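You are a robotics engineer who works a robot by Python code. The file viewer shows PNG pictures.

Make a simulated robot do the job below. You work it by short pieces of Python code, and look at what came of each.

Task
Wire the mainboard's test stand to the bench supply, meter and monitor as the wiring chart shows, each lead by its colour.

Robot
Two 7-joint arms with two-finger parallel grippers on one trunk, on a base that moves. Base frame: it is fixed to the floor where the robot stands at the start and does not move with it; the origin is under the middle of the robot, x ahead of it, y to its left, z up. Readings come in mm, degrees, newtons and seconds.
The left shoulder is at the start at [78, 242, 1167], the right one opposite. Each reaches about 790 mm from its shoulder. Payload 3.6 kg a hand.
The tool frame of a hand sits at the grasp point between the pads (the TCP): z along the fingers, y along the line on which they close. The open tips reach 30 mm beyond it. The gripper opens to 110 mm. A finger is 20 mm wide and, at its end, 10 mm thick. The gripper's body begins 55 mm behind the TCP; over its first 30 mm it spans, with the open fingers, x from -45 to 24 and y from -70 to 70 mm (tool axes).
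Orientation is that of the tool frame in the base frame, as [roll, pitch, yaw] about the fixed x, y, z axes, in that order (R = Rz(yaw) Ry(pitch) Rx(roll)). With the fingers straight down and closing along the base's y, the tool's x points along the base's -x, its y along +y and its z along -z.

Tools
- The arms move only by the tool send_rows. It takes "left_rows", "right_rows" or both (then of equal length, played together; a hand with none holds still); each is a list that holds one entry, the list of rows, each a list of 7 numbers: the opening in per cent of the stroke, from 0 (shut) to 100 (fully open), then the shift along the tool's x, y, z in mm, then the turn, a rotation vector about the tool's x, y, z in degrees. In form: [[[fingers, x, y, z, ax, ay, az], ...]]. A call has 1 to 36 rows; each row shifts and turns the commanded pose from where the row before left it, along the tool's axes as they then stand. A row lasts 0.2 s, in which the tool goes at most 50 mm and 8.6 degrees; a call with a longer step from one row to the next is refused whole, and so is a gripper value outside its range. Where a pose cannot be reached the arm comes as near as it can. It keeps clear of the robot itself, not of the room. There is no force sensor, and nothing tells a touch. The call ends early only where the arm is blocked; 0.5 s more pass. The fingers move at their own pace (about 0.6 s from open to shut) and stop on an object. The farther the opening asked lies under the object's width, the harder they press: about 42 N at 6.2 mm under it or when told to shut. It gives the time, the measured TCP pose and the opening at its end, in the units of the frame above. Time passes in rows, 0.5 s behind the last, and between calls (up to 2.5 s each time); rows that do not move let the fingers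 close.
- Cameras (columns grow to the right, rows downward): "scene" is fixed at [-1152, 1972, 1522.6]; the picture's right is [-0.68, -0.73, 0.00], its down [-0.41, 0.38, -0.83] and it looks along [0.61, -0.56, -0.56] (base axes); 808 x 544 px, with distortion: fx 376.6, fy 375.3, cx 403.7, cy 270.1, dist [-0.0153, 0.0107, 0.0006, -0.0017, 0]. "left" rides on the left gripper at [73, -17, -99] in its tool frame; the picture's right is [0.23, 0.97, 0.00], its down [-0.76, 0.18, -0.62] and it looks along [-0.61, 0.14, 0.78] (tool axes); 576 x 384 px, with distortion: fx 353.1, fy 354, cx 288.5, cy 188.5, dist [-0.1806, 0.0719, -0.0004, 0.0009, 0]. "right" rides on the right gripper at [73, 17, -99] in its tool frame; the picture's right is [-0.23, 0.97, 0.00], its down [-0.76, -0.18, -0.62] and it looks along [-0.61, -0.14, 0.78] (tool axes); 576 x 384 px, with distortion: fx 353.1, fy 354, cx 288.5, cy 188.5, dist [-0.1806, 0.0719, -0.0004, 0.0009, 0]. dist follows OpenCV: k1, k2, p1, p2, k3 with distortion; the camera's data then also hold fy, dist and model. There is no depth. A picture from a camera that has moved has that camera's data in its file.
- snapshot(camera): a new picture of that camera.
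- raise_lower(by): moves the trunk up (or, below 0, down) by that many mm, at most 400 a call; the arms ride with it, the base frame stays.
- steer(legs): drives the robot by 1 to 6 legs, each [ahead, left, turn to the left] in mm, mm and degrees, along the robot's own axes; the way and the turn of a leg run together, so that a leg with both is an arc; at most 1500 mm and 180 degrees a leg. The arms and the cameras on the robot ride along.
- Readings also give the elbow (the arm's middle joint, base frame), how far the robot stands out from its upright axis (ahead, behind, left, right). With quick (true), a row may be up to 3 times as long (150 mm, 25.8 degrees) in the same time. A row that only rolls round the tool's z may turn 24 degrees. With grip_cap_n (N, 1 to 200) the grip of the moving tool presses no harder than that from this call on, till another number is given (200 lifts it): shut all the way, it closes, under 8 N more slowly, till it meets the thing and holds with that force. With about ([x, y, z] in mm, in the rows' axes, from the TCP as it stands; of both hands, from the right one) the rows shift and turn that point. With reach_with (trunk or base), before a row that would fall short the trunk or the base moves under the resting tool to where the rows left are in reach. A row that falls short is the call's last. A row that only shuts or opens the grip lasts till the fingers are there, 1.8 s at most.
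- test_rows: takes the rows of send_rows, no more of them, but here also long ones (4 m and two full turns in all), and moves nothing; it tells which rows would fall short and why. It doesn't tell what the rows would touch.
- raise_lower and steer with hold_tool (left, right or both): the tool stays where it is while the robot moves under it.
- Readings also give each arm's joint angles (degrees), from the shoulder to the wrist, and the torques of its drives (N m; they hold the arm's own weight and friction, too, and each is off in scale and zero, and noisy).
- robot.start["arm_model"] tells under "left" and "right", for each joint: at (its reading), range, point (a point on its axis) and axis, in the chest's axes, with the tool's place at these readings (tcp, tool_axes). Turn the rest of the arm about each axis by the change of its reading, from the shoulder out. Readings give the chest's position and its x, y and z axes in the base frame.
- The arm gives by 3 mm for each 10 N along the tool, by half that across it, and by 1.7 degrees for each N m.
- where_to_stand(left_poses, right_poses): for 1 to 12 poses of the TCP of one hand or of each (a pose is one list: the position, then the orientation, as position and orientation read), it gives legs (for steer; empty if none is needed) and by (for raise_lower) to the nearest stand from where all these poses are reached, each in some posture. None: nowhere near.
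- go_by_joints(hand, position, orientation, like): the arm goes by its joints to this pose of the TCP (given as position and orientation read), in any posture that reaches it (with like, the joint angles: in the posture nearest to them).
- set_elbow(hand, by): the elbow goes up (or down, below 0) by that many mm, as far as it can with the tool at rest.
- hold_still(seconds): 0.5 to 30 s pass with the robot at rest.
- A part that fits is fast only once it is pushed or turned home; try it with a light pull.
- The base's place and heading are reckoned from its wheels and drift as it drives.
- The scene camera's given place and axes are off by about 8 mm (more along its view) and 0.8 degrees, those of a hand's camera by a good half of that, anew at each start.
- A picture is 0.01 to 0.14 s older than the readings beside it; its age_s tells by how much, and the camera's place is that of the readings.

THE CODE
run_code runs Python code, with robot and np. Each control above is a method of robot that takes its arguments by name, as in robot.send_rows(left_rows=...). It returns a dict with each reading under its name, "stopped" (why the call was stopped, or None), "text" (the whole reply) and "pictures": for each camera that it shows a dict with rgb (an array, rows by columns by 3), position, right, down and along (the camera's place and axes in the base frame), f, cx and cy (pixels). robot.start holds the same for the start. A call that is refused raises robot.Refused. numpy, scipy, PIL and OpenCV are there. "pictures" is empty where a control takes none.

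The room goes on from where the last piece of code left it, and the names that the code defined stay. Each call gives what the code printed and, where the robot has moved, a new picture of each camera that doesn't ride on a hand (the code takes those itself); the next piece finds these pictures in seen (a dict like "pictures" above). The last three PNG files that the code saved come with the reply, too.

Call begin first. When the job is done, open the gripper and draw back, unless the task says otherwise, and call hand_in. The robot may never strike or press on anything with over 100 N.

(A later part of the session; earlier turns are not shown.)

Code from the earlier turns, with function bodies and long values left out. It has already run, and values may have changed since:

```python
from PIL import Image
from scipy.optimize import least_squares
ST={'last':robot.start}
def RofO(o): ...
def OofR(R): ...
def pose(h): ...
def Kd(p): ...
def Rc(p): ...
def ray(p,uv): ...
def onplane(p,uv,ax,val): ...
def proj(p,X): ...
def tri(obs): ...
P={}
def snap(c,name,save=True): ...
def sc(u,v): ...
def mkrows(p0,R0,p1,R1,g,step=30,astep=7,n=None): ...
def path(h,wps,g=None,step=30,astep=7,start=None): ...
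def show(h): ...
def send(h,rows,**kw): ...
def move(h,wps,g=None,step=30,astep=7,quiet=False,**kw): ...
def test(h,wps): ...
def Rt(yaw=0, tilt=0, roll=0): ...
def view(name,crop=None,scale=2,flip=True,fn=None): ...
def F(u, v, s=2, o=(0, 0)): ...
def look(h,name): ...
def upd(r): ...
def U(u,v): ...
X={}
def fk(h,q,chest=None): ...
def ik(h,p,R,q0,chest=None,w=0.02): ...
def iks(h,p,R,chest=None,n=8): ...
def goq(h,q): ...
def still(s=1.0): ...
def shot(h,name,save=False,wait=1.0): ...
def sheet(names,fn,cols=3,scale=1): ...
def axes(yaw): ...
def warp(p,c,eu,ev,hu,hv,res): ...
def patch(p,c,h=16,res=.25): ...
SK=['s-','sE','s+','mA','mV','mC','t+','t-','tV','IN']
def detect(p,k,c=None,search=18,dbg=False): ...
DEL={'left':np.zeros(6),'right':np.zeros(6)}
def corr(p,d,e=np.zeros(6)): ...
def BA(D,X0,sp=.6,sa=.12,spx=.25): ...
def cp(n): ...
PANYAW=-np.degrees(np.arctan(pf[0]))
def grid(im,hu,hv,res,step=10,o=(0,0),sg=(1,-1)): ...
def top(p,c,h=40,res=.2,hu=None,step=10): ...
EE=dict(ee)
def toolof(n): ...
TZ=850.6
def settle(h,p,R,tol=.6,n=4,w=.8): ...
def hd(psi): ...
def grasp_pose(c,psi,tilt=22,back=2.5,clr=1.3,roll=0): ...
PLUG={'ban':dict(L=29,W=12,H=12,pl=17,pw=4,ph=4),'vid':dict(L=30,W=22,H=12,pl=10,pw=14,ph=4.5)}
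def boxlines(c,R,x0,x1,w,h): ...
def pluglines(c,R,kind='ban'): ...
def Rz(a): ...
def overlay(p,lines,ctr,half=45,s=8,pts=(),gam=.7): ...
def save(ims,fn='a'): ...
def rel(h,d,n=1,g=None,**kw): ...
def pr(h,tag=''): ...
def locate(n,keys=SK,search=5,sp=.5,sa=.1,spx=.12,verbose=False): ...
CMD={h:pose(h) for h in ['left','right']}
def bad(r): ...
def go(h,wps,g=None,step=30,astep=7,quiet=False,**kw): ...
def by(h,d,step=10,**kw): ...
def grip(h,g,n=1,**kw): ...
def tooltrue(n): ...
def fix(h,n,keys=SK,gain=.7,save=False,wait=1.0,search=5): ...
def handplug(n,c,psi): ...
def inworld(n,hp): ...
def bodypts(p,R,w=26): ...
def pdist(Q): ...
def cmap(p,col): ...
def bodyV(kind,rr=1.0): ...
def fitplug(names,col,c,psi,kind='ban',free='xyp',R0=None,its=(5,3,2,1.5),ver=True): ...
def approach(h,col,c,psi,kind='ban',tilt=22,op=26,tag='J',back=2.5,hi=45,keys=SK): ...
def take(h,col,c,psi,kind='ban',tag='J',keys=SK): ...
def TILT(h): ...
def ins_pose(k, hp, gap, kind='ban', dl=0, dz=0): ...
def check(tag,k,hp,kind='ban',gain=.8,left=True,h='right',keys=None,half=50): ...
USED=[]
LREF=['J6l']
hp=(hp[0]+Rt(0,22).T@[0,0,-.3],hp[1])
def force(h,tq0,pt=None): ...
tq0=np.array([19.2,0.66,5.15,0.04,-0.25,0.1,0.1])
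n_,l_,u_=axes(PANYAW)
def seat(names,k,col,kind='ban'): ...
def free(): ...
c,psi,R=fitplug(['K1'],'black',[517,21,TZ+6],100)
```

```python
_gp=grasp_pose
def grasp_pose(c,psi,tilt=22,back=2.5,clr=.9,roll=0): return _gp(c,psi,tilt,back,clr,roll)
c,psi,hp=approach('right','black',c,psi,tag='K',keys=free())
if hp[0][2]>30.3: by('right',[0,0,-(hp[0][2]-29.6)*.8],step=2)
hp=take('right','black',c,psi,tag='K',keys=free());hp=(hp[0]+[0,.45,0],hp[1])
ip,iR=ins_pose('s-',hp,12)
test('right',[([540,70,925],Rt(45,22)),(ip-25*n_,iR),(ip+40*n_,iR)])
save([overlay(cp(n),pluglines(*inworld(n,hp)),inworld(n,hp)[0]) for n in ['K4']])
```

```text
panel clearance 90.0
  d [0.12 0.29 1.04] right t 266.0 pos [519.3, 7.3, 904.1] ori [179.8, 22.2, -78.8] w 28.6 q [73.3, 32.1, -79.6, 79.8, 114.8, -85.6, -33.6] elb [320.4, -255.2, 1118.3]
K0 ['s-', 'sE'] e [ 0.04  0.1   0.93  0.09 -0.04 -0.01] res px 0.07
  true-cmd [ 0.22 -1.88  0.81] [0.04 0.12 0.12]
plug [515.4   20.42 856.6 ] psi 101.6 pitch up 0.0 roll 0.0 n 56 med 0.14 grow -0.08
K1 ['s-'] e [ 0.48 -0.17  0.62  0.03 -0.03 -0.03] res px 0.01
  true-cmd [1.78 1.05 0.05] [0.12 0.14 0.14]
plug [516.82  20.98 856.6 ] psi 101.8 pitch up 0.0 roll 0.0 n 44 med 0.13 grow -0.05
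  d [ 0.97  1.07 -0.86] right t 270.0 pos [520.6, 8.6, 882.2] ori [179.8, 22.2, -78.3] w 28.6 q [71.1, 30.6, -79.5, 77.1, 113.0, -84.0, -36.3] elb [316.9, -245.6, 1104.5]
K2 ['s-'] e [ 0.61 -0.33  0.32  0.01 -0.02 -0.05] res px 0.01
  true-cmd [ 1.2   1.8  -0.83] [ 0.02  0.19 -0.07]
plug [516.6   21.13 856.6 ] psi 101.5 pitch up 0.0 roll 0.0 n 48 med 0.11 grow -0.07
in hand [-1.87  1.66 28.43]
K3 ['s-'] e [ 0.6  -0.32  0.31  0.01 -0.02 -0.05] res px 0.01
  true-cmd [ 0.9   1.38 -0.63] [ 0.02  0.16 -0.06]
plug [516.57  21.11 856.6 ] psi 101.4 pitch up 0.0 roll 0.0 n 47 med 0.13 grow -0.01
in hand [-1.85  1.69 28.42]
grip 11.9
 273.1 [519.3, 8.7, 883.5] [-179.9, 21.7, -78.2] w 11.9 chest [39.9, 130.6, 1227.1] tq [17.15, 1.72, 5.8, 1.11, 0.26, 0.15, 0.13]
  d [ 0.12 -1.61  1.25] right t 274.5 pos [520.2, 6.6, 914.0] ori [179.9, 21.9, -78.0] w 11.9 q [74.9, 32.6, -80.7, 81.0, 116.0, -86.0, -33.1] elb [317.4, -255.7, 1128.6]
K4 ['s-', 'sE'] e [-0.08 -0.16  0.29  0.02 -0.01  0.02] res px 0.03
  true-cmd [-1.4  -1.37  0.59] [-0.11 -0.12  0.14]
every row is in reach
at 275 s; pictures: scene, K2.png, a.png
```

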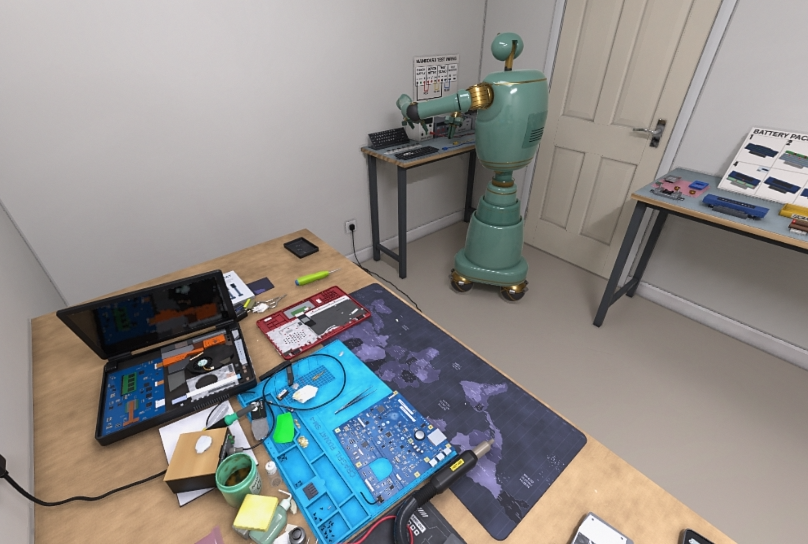

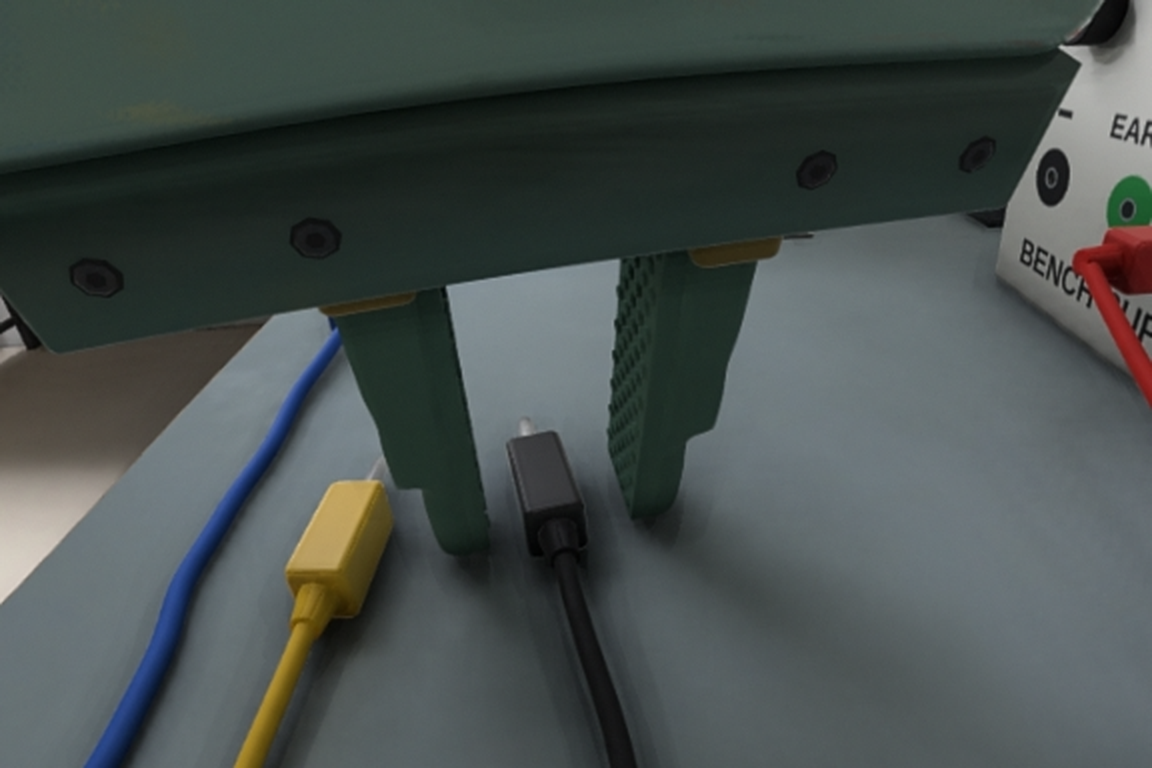

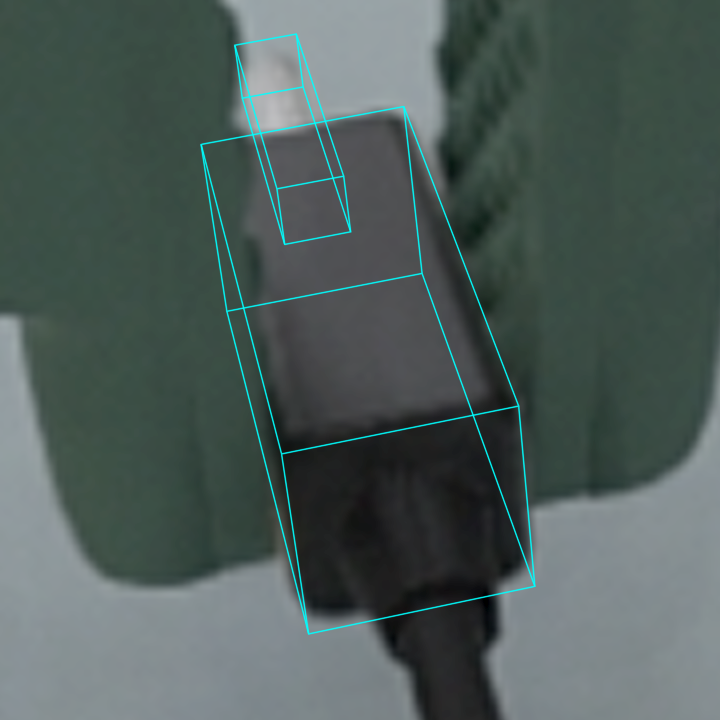

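```python
go('right',[([540,70,925],Rt(45,22)),(ip-25*n_,iR),(ip,iR)],step=12,astep=5)
go('left',[([590,230,955],Rt(-95,38))],step=20)
fix('right','K5',['sE','mA','mV','mC']);fix('left','K5l',free(),save=True,wait=0);LREF[0]='K5l'
cc,R=inworld('K5',hp);print(cc)
save([overlay(cp(n),pluglines(cc,R),cc+[15,0,0],pts=[X['s-']],half=50) for n in ['K5','K5l']]);view('K5')
```

```text
d [-1.32  2.07 -1.6 ] right t 280.8 pos [624.5, 114.2, 919.0] ori [179.9, 22.0, 177.7] w 11.9 q [81.5, 2.6, -89.2, 55.6, 82.1, -82.9, 84.7] elb [363.0, -96.9, 1144.9]
  d [3.  1.2 2.3] left t 282.4 pos [593.0, 231.2, 957.3] ori [179.8, 38.3, 85.0] w 109.9 q [76.0, 23.7, -72.0, 56.9, 129.8, -85.6, -46.0] elb [342.0, 473.8, 1130.4]
K5 ['mA', 'mV'] e [-0.1  -0.84 -0.56  0.03  0.02  0.  ] res px 0.08
  true-cmd [-2.01  0.84 -1.04] [0.14 0.   0.3 ]
K5l ['s-', 'sE'] e [-1.78 -1.05  0.3  -0.03  0.02 -0.06] res px 0.1
  true-cmd [1.82 1.06 0.9 ] [-0.17 -0.13  0.1 ]
[636.18 112.98 893.91]
at 283 s; pictures: scene, K5l.png, a.png, K5.png
```

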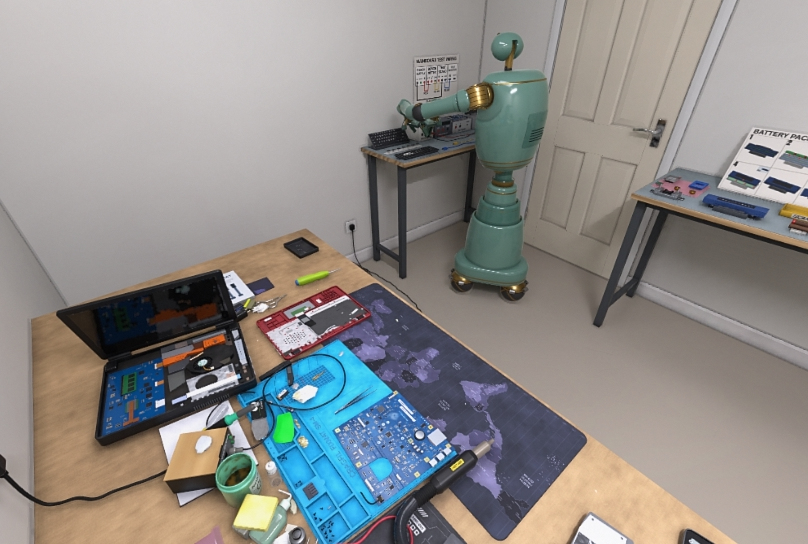

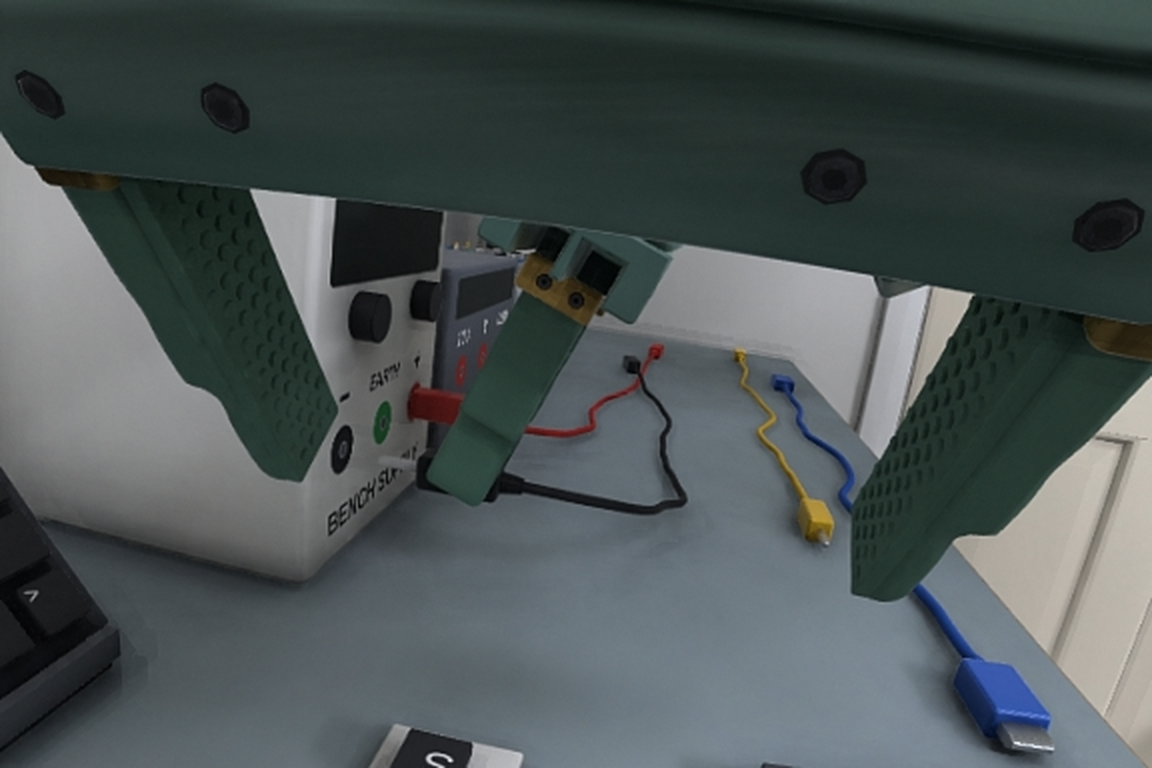

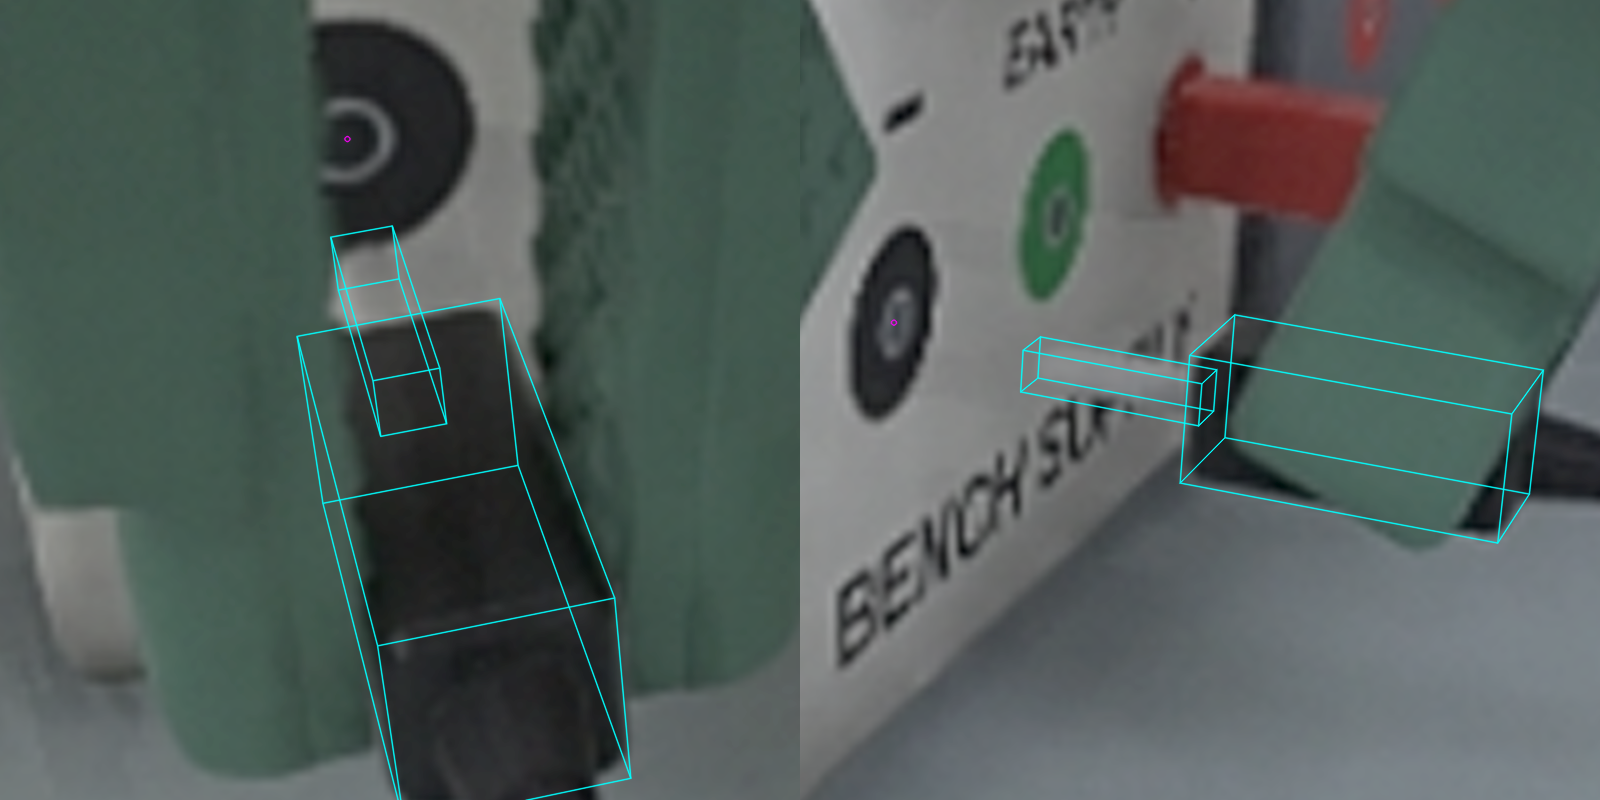

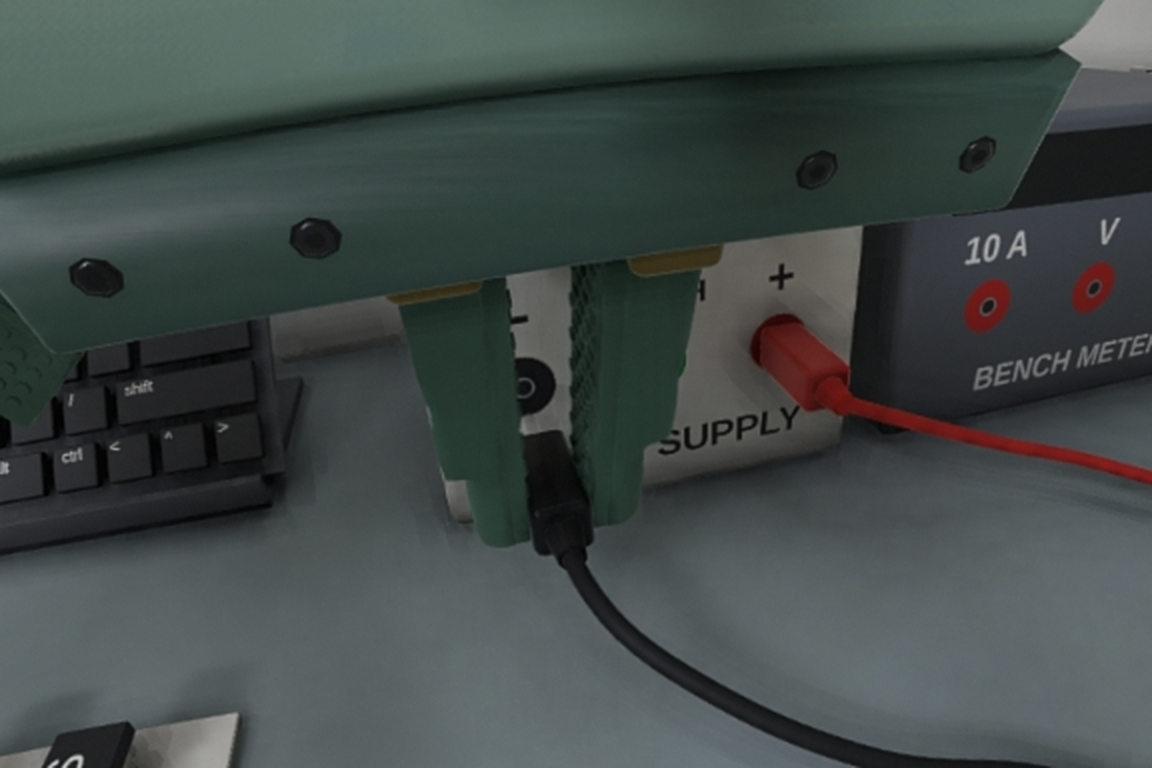

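```python
hp=(hp[0]+Rt(0,22).T@[0,0,.3],hp[1])
ip,iR=ins_pose('s-',hp,4);go('right',[(ip,iR)],step=3);check('K6','s-',hp,keys=['mA','mV','mC'])
ip,iR=ins_pose('s-',hp,1.5);go('right',[(ip,iR)],step=1);check('K7','s-',hp,keys=['mA','mV','mC'])
```

```text
d [ 0.59 -0.16  0.5 ] right t 284.4 pos [634.4, 111.6, 920.8] ori [179.8, 22.1, 177.6] w 11.9 q [81.6, 1.1, -88.4, 51.3, 82.2, -81.8, 81.4] elb [361.5, -88.2, 1145.5]
K6 ['mA', 'mV'] e [ 0.23 -0.51  0.22 -0.01 -0.02  0.02] res px 0.05
  true-cmd [ 0.57 -0.48 -0.04] [ 0.12 -0.06  0.25]
tip depth -3.39 left -0.21 up 0.00 | cmd -3.52 -0.25 -0.01
 285.6 [634.4, 111.4, 920.8] [179.9, 22.1, 177.6] w 11.9 chest [40.3, 130.6, 1226.6] tq [19.42, -0.1, 4.36, 0.21, -0.28, -0.02, 0.13]
  d [1.49 0.36 0.3 ] right t 286.6 pos [637.8, 112.0, 920.6] ori [179.8, 21.9, 177.1] w 11.9 q [81.6, 0.3, -88.2, 49.6, 82.2, -81.6, 80.8] elb [361.7, -84.7, 1146.8]
K7 ['mA', 'mV'] e [ 0.06 -1.12  0.84 -0.03 -0.03 -0.02] res px 0.05
  true-cmd [ 0.76 -0.2   0.38] [ 0.11 -0.06 -0.14]
tip depth -0.71 left -0.22 up 0.43 | cmd -0.87 -0.16 0.33
 287.6 [637.8, 112.0, 920.7] [179.8, 21.9, 177.1] w 11.9 chest [40.3, 130.6, 1226.6] tq [19.48, -0.12, 4.27, 0.29, -0.27, -0.01, 0.13]
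at 288 s; pictures: scene, a.png
```

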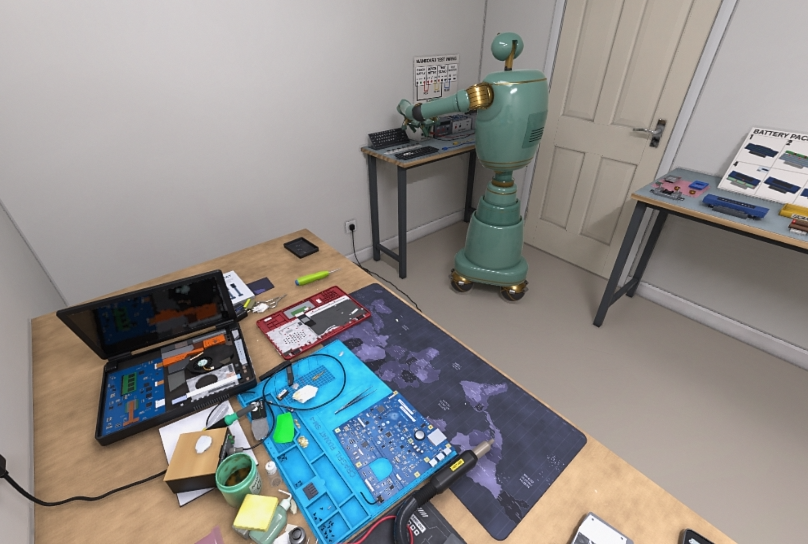

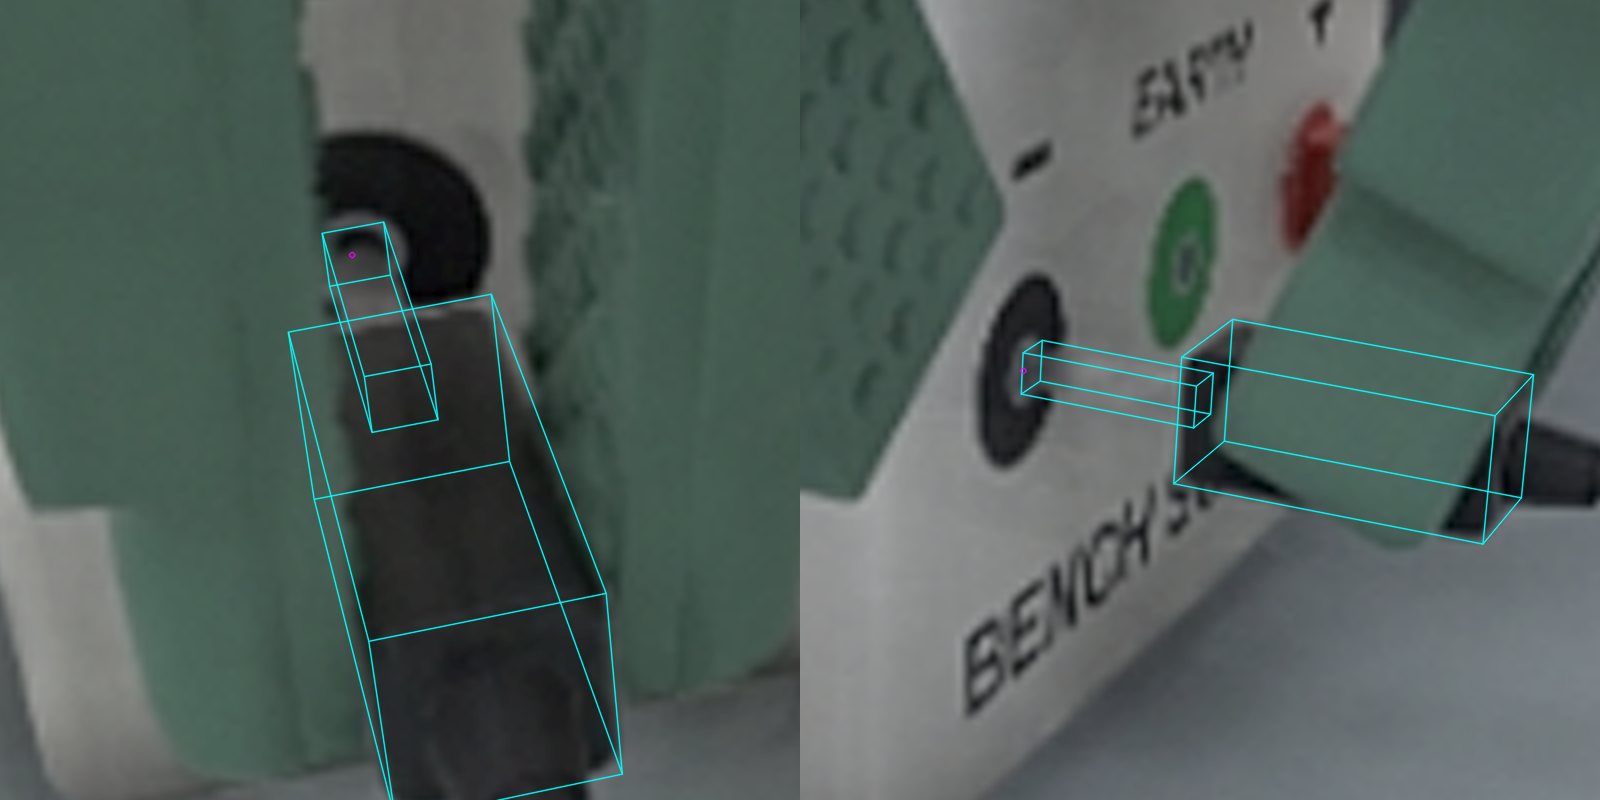

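```python
def insert(k,hp,keys,kind='ban',steps=(5,11,16,19,21,23),home=15.4,left=True,dl=0,dz=0,fmax=24,h='right'):
    global tq0
    tq0=np.array(ST['last'][h+'_joint torques']);last=-9
    for i,d in enumerate(steps):
        ip,iR=ins_pose(k,hp,-d,kind,dl,dz);go(h,[(ip,iR)],step=1,quiet=True)
        r=check('IN'+str(i),k,hp,kind,gain=0,keys=keys,left=left,h=h);f=force(h,tq0);print('F',f)
        if i==0 and r[0]<d-3: print('NOT ENTERED');return False
        if r[0]>home and r[0]-last<.3 and f[0]>11: print('HOME');return r
        if f[0]>fmax: print('force high');return False
        last=r[0]
    return False
r=insert('s-',hp,['mA','mV','mC'],dl=0,dz=-.1)
```

```text
IN0 ['mA'] e [-0.76 -0.85  0.34 -0.04  0.   -0.06] res px 0.01
  true-cmd [ 0.02 -0.16 -0.2 ] [ 0.08  0.1  -0.26]
tip depth 4.98 left -0.32 up -0.38 | cmd 5.00 -0.00 -0.10
 290.1 [641.7, 112.1, 921.5] [179.9, 21.9, 177.3] w 11.9 chest [40.2, 130.6, 1226.6] tq [20.16, 0.56, 4.07, 0.1, -0.49, 0.02, 0.13]
F [ 1.21 -0.47  0.31]
IN1 ['mA'] e [ 0.04  0.06 -0.06  0.    0.    0.  ] res px 0.0
  true-cmd [-1.84  1.25  0.52] [ 0.03  0.16 -0.27]
tip depth 9.03 left 0.97 up 0.30 | cmd 11.00 0.00 -0.10
 292.6 [648.8, 112.1, 921.5] [-180.0, 21.8, 177.1] w 11.9 chest [40.2, 130.5, 1226.6] tq [21.21, -0.67, 4.07, 0.03, -0.58, 0.17, 0.1]
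F [1.81 0.66 1.52]
IN2 ['mA'] e [-0.1  -0.22  0.25 -0.02 -0.01 -0.01] res px 0.0
  true-cmd [-3.16  0.51  0.1 ] [-0.36  0.48 -0.29]
tip depth 12.62 left -0.03 up -0.36 | cmd 16.00 -0.00 -0.10
 295.1 [650.7, 111.3, 921.2] [-179.7, 21.6, 177.2] w 11.9 chest [39.1, 131.2, 1226.9] tq [22.83, 1.22, 3.8, -1.03, -1.53, 0.66, 0.11]
F [ 9.77  0.71 -0.18]
IN3 ['mA'] e [-0.6  -0.41 -0.06 -0.01  0.02 -0.04] res px 0.01
  true-cmd [-3.9   0.64  0.56] [-0.2   0.3  -0.18]
tip depth 14.95 left 0.22 up 0.24 | cmd 19.00 -0.00 -0.10
 297.0 [653.5, 111.1, 921.3] [-179.8, 21.6, 177.4] w 11.9 chest [39.4, 131.2, 1226.9] tq [22.23, 1.06, 3.67, -0.73, -1.26, 0.52, 0.11]
F [ 7.68  0.37 -0.03]
IN4 ['mA'] e [ 0.53  0.38  0.01  0.01 -0.01  0.04] res px 0.01
  true-cmd [-3.82  0.18  0.25] [-0.35  0.59 -0.23]
tip depth 16.92 left -0.34 up -0.29 | cmd 21.00 -0.00 -0.10
 298.7 [654.5, 111.7, 922.3] [-179.6, 21.5, 177.4] w 11.9 chest [39.2, 131.1, 1226.9] tq [24.04, 0.49, 3.92, -0.41, -1.46, 0.99, 0.12]
F [10.06  1.76  1.53]
IN5 ['mA'] e [-0.26 -0.36  0.28 -0.02 -0.   -0.02] res px 0.01
  true-cmd [-6.27  1.39  1.02] [-0.47  0.96 -0.34]
tip depth 16.26 left 0.61 up 0.21 | cmd 23.00 0.00 -0.10
 300.7 [654.7, 111.9, 922.5] [-179.4, 21.1, 177.3] w 11.9 chest [37.7, 131.2, 1227.0] tq [26.9, 0.66, 4.08, -0.58, -2.23, 1.95, 0.05]
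F [18.17  3.92  1.77]
HOME
at 301 s; pictures: scene, a.png
```

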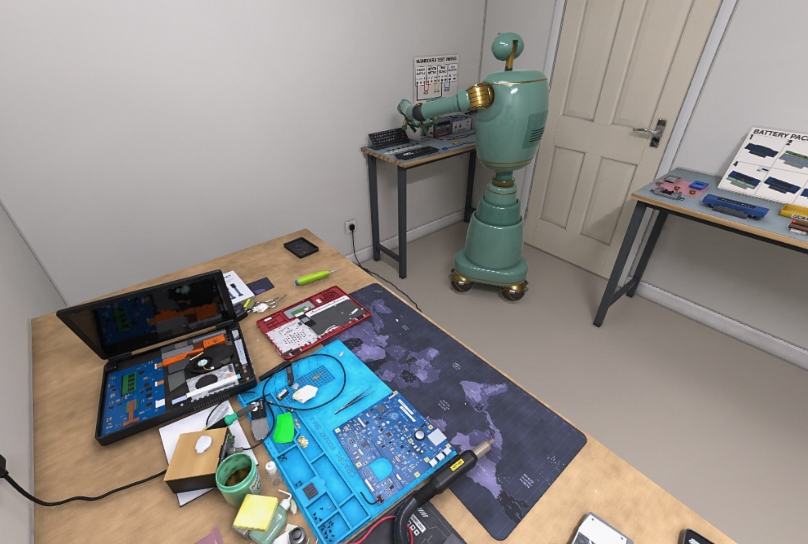

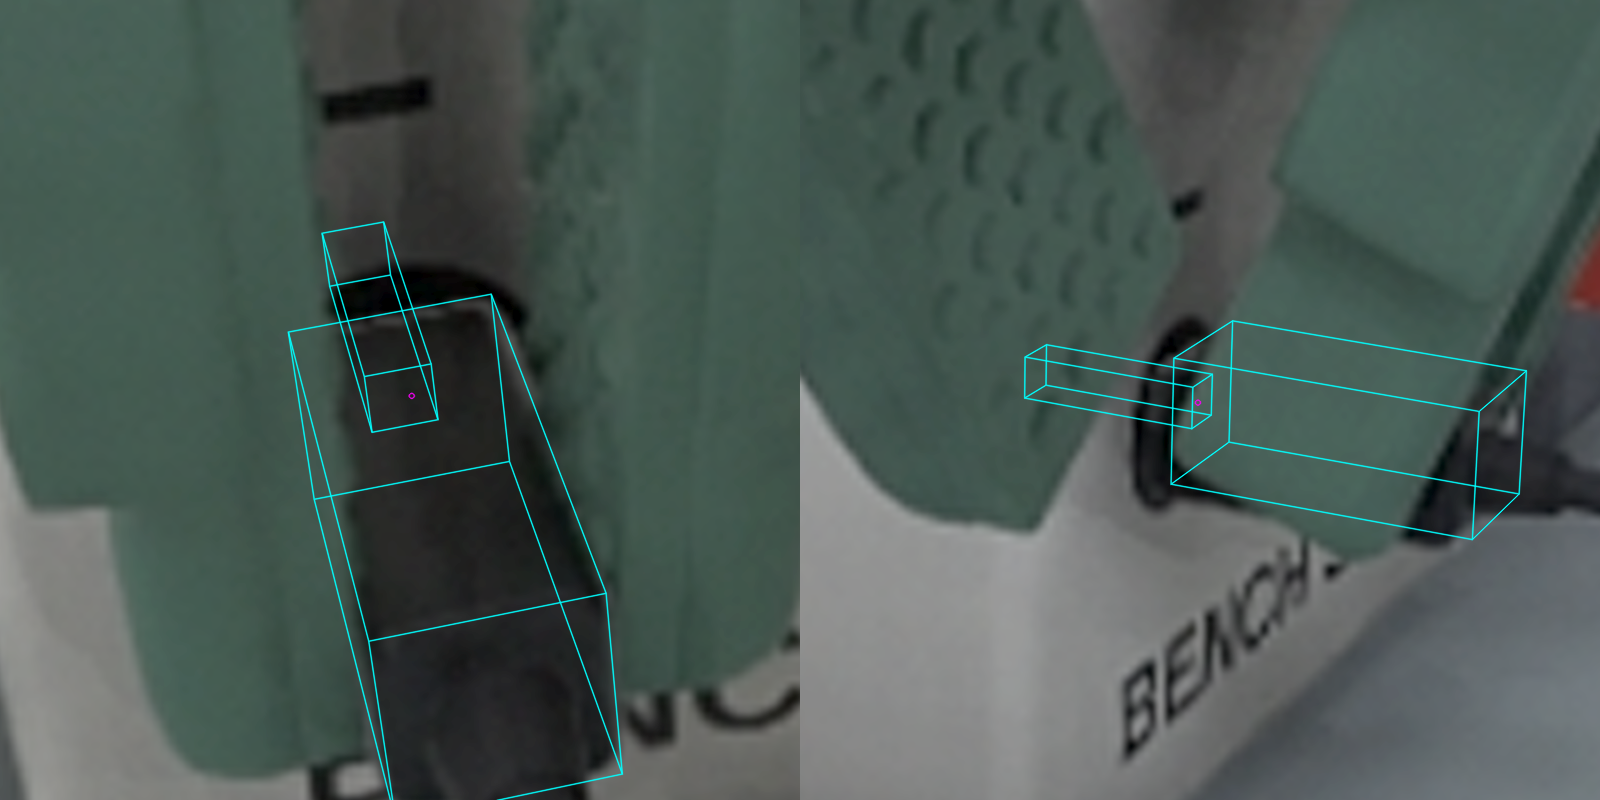

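```python
def finish(k,hp,keys,d0=16.3,kind='ban',op=22,left=True,h='right'):
    for i,d in enumerate([d0+.4,d0-1.6,d0+2.5,d0+.6]):
        ip,iR=ins_pose(k,hp,-d,kind);go(h,[(ip,iR)],step=1.5,quiet=True)
        if i in(1,3): r=check('FI%d'%i,k,hp,kind,gain=0,keys=keys,left=left,h=h);print('F',force(h,tq0))
    grip(h,op);USED.append(k)
    by(h,-8*n_+22*u_,step=6,quiet=True);by(h,-40*n_+25*u_,step=12)
finish('s-',hp,['mA','mV'],d0=16.5)
fix('right','K8',free(),save=True);fix('left','K8l',free(),save=True,wait=0)
save(seat(['K8','K8l'],'s-','black'))
```

```text
FI1 ['mA'] e [ 0.5   0.14  0.41 -0.02 -0.03  0.03] res px 0.01
  true-cmd [0.59 1.04 0.31] [-0.13 -0.26  0.02]
tip depth 15.56 left 1.03 up 0.51 | cmd 14.90 -0.00 0.00
 303.5 [654.1, 111.4, 921.8] [-180.0, 22.2, 177.3] w 11.9 chest [40.8, 131.6, 1226.4] tq [18.78, 0.17, 3.11, 0.25, 0.02, -0.6, 0.2]
F [-4.39 -2.09  0.86]
FI3 ['mA'] e [-0.67 -0.24 -0.44  0.01  0.03 -0.04] res px 0.01
  true-cmd [-0.67  0.5   0.22] [-0.16  0.1   0.  ]
tip depth 16.36 left 0.40 up 0.15 | cmd 17.10 -0.00 0.00
 305.9 [654.2, 111.4, 922.0] [-179.9, 21.9, 177.5] w 11.9 chest [40.5, 130.8, 1227.1] tq [20.83, 1.42, 3.22, -0.61, -0.84, -0.26, 0.2]
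F [ 1.57 -2.11  0.97]
grip 23.9
  d [0.76 1.41 2.8 ] right t 309.1 pos [607.7, 114.4, 970.1] ori [-179.9, 21.9, 177.5] w 23.9 q [86.5, 6.3, -88.6, 66.2, 87.8, -91.5, 92.8] elb [365.1, -114.0, 1171.9]
K8 ['mA', 'mV', 'mC'] e [-0.65 -1.38 -0.33 -0.03  0.04 -0.03] res px 0.06
  true-cmd [0.8  0.91 1.  ] [-0.16  0.17 -0.02]
  true-cmd [ 0.07 -0.53 -0.36] [-0.09  0.01  0.06]
plug [668.78 109.89 894.03] psi -2.6 pitch up 0.0 roll 0.0 n 95 med 0.29 grow 0.3
s- gap -1.65 left -0.71 up -0.93
at 310 s; pictures: scene, K8.png, K8l.png, a.png
```

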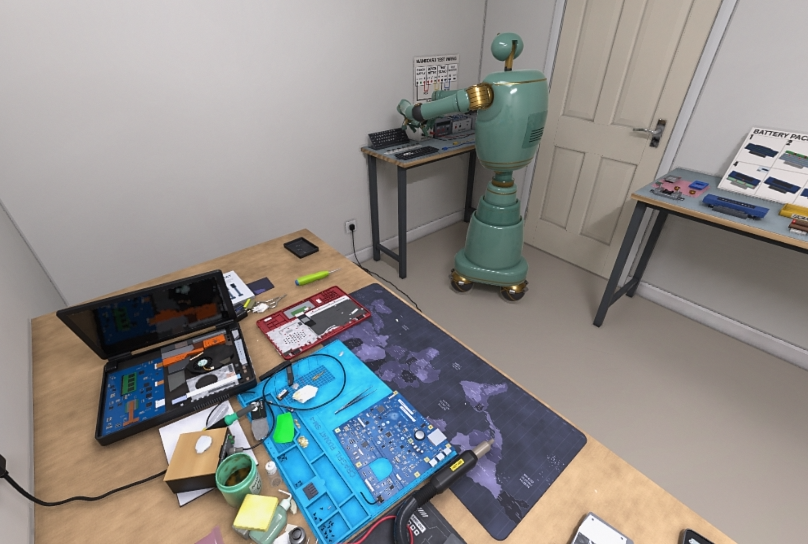

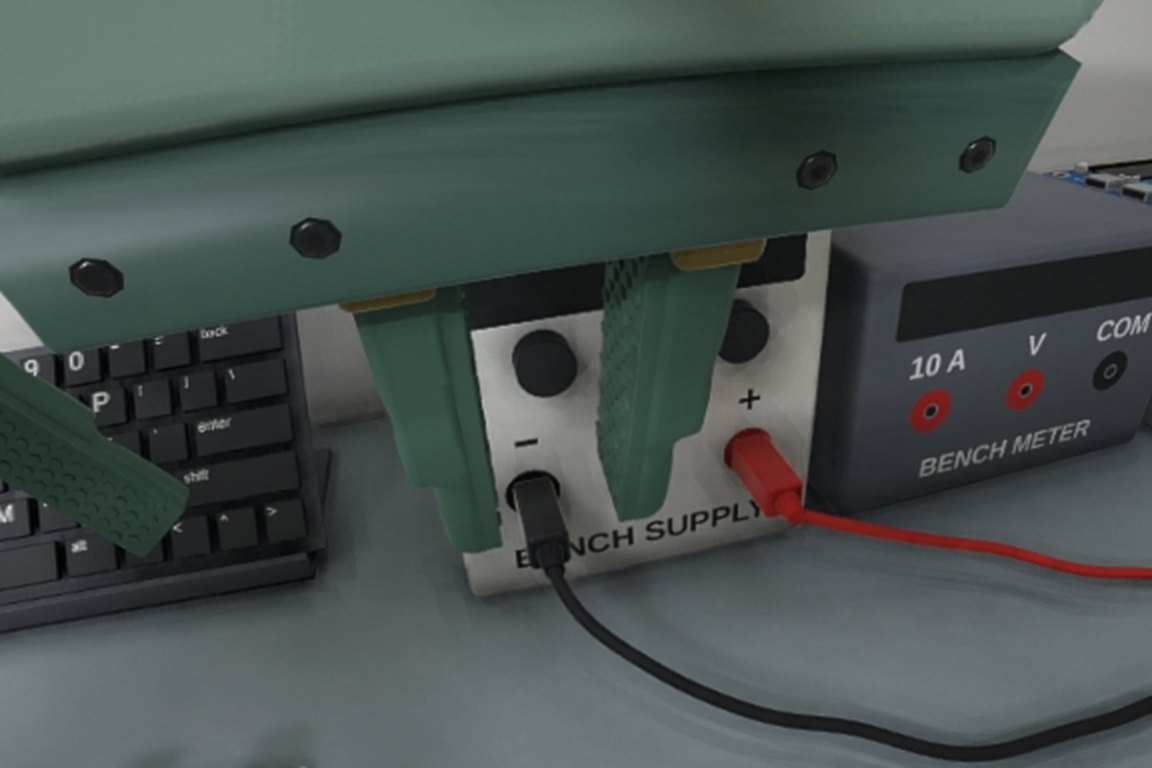

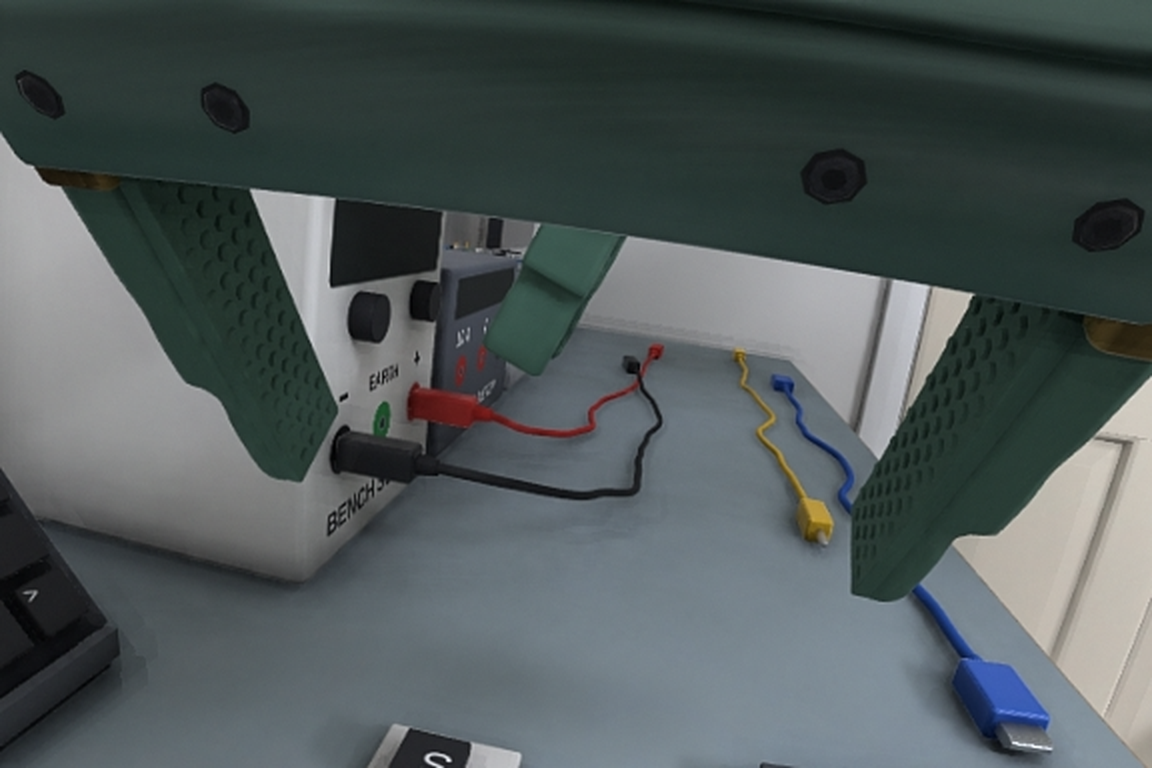

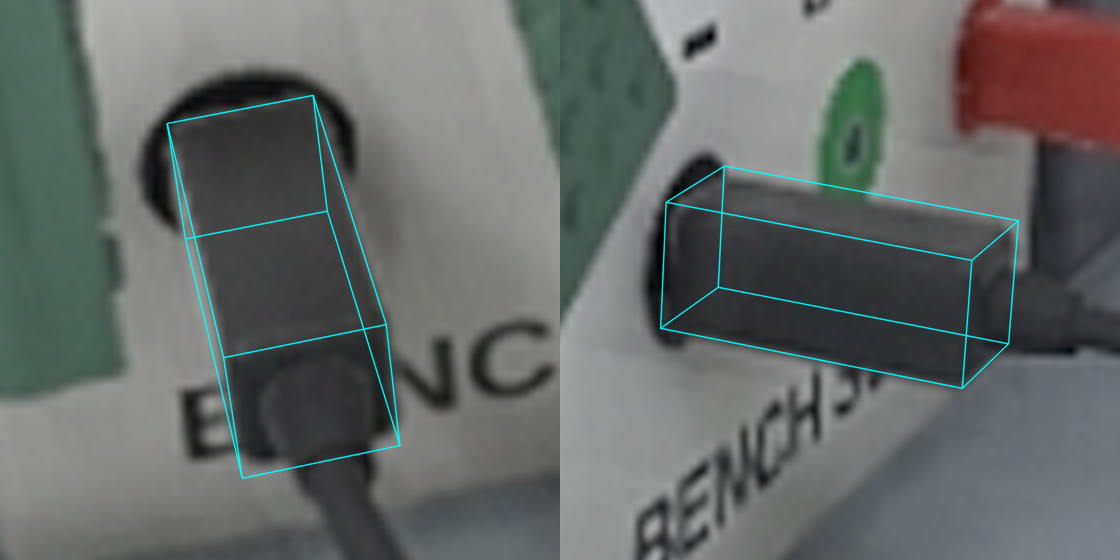

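```python
go('left',[([520,280,1060],Rt(-80,30))],step=25)
go('right',[([560,60,1020],Rt(0,15)),([540,-300,1040],Rt(0,0))],g=100)
fix('right','M0',free(),save=True)
Image.fromarray(top(cp('M0'),np.array([540,-330,855.]),h=150,hu=240,res=.35,step=20)).save('a.png')
```

```text
d [ 0.3 -0.6  2.1] left t 311.7 pos [520.3, 279.4, 1062.1] ori [179.8, 30.1, 100.1] w 109.9 q [88.4, 45.6, -78.1, 96.8, 124.1, -83.4, -7.4] elb [295.1, 574.5, 1198.5]
  d [-1.3 -0.9  0.5] right t 315.3 pos [538.7, -300.9, 1040.5] ori [-180.0, 0.2, -179.9] w 110.0 q [91.0, 56.6, -79.9, 73.7, 123.9, -115.7, 54.9] elb [252.7, -355.6, 1209.5]
M0 ['mV', 't+', 't-', 'tV'] e [ 0.45  0.9  -0.55 -0.01  0.    0.11] res px 0.07
  true-cmd [-1.1  -0.27 -0.03] [-0.22 -0.12  0.16]
at 316 s; pictures: scene, M0.png, a.png
```

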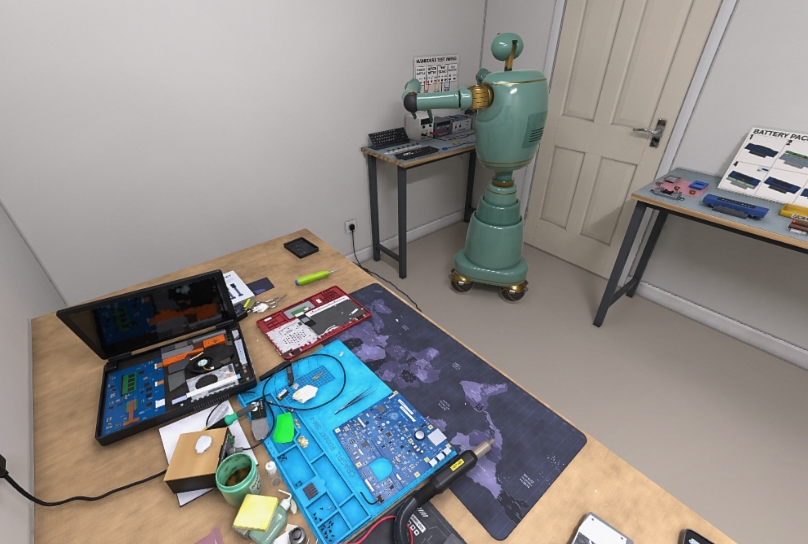

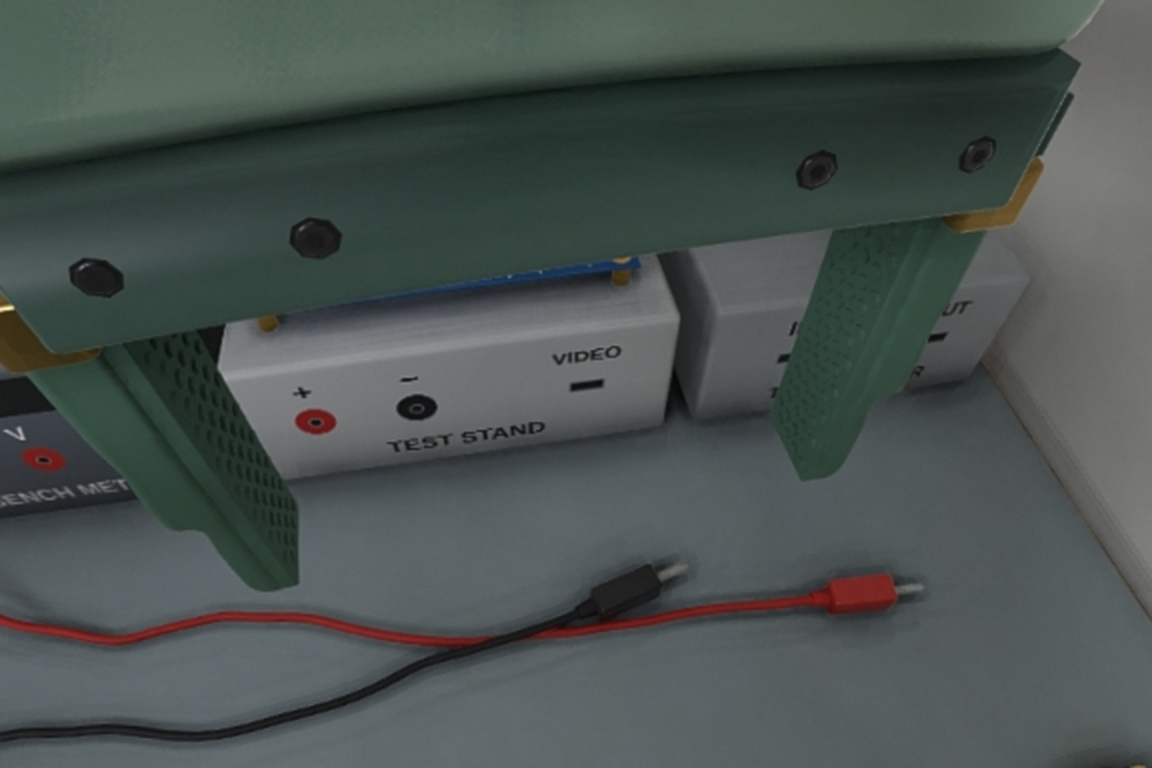

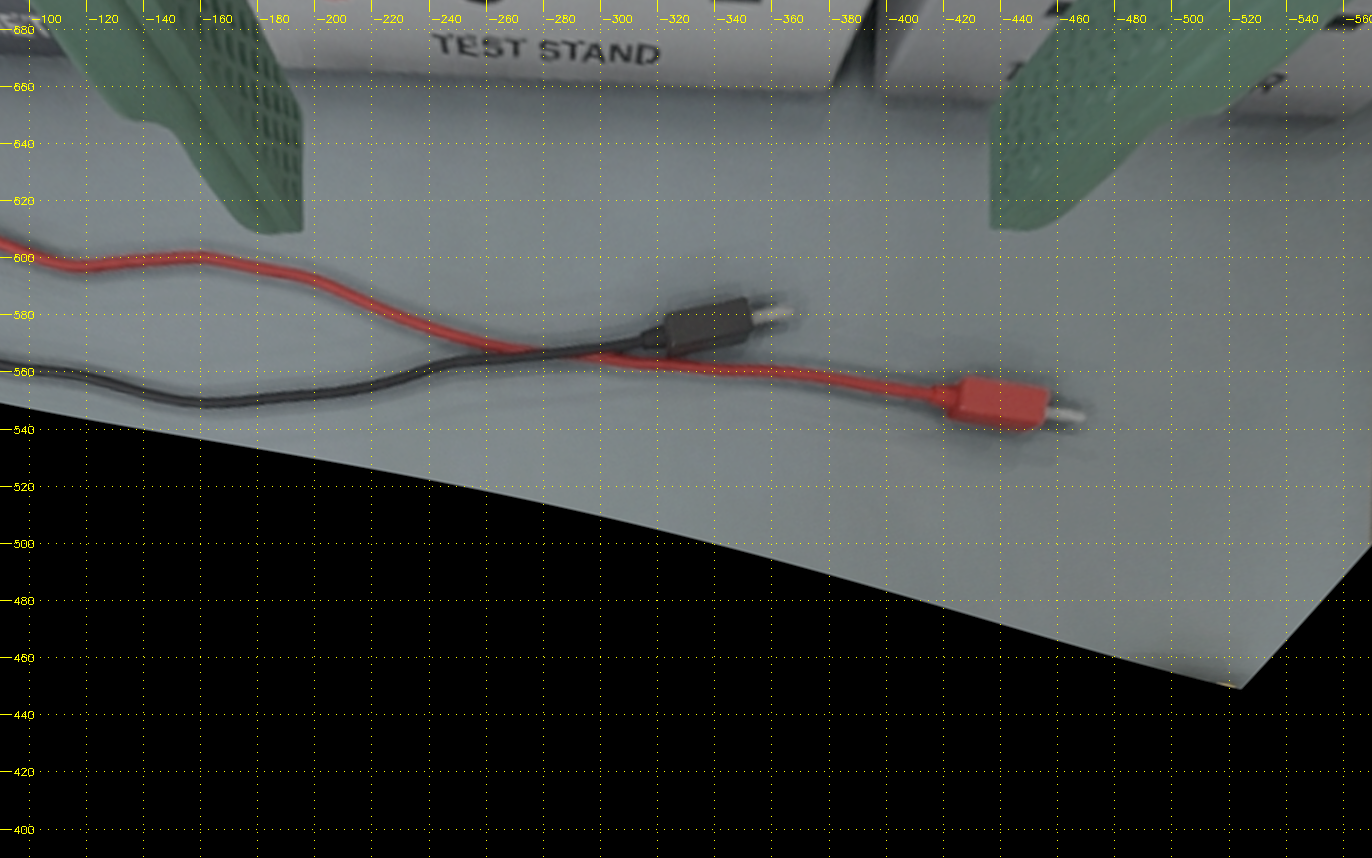

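```python
go('right',[([520,-200,1040],Rt(0,15))])
r=upd(robot.steer(legs=[[25,-85,0]]));print(r['robot x, y, heading']);still(1.5)
CMD={h:pose(h) for h in CMD};show('right');show('left')
def register(names,keys,search=12):
    # rigid shift + yaw of the bench in the drifting base frame
    global PANYAW,n_,l_,u_
    ob={}
    for n in names:
        for k in keys:
            d=detect(corr(P[n],DEL[P[n]['hand']]),k,search=search)
            if d: ob[n,k]=d[0]
    print(list(ob));c0=X['t+'].copy()
    def TX(z,x): return Rz(z[3])@(x-c0)+c0+z[:3]
    def f(z):
        r=[z[:4]/[10,10,.5,1]]
        for j,n in enumerate(names):
            e=z[4+6*j:10+6*j];q=corr(P[n],DEL[P[n]['hand']],e);r.append(e/np.array([.7]*3+[.1]*3))
            r+=[(proj(q,TX(z,X[k]))[0]-uv)/.12 for (nn,k),uv in ob.items() if nn==n]
        return np.concatenate(r)
    s=least_squares(f,np.zeros(4+6*len(names)),loss='soft_l1',f_scale=2);z=s.x;print('shift',z[:4],'maxres',np.abs(s.fun).max())
    for j,n in enumerate(names): EE[n]=z[4+6*j:10+6*j]
    for k in SK: X[k]=TX(z,X[k])
    PANYAW+=z[3];n_,l_,u_=axes(PANYAW);return z[:4]
for i,w in enumerate([([540,-200,1000],Rt(10,20)),([550,-130,980],Rt(-25,25)),([550,-310,980],Rt(10,25)),([550,-380,960],Rt(0,25))]):
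    go('right',[w]);shot('right','N%d'%i)
z=register(['N%d'%i for i in range(4)],free());TZ+=z[2]
```

```text
d [ 1.9 -0.9  1.1] right t 317.6 pos [521.9, -200.9, 1041.1] ori [179.9, 14.9, 180.0] w 110.0 q [87.9, 60.3, -78.4, 102.3, 107.8, -100.6, 72.7] elb [238.2, -369.1, 1201.8]
[24.5, 40.8, -0.4]
right t 320.3 pos [545.6, -285.9, 1041.3] ori [179.9, 14.8, 180.0] w 110.0 q [87.9, 60.3, -78.4, 102.2, 108.0, -100.6, 72.6] elb [262.7, -451.4, 1206.7]
left t 320.3 pos [545.8, 193.1, 1063.1] ori [180.0, 30.2, 99.8] w 109.9 q [88.4, 45.5, -78.1, 96.5, 124.4, -83.6, -7.6] elb [322.3, 489.1, 1196.0]
  d [0.7 2.9 2.6] right t 321.4 pos [540.7, -197.1, 1002.6] ori [-179.8, 19.9, -170.3] w 110.0 q [82.1, 52.9, -79.5, 109.5, 95.0, -93.4, 75.1] elb [289.6, -428.7, 1177.4]
  d [ 0.4 -1.5  0.8] right t 324.1 pos [550.4, -131.5, 980.8] ori [179.6, 25.1, 154.7] w 110.0 q [85.2, 35.8, -88.6, 105.2, 89.5, -108.6, 130.2] elb [348.1, -358.1, 1171.1]
  d [ 5.6 -0.8  0.1] right t 326.7 pos [555.6, -310.8, 980.1] ori [179.8, 25.1, -170.0] w 110.0 q [75.8, 66.5, -76.9, 103.5, 89.8, -75.1, 50.5] elb [229.5, -471.9, 1179.1]
  d [ 3.9 -0.7  1.8] right t 328.7 pos [553.9, -380.7, 961.8] ori [179.7, 25.0, -179.9] w 110.0 q [72.6, 70.6, -76.1, 97.4, 88.5, -70.8, 49.8] elb [206.6, -486.2, 1178.0]
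[('N0', 'mV'), ('N0', 'mC'), ('N0', 't+'), ('N0', 't-'), ('N0', 'tV'), ('N0', 'IN'), ('N1', 'mA'), ('N1', 'mC'), ('N1', 't+'), ('N1', 't-'), ('N1', 'tV'), ('N2', 'mV'), ('N2', 't+'), ('N2', 't-'), ('N2', 'tV'), ('N2', 'IN'), ('N3', 't+'), ('N3', 'tV'), ('N3', 'IN')]
shift [ 0.68  0.08  0.   -0.04] maxres 1.165836661952872
at 330 s; pictures: scene
```

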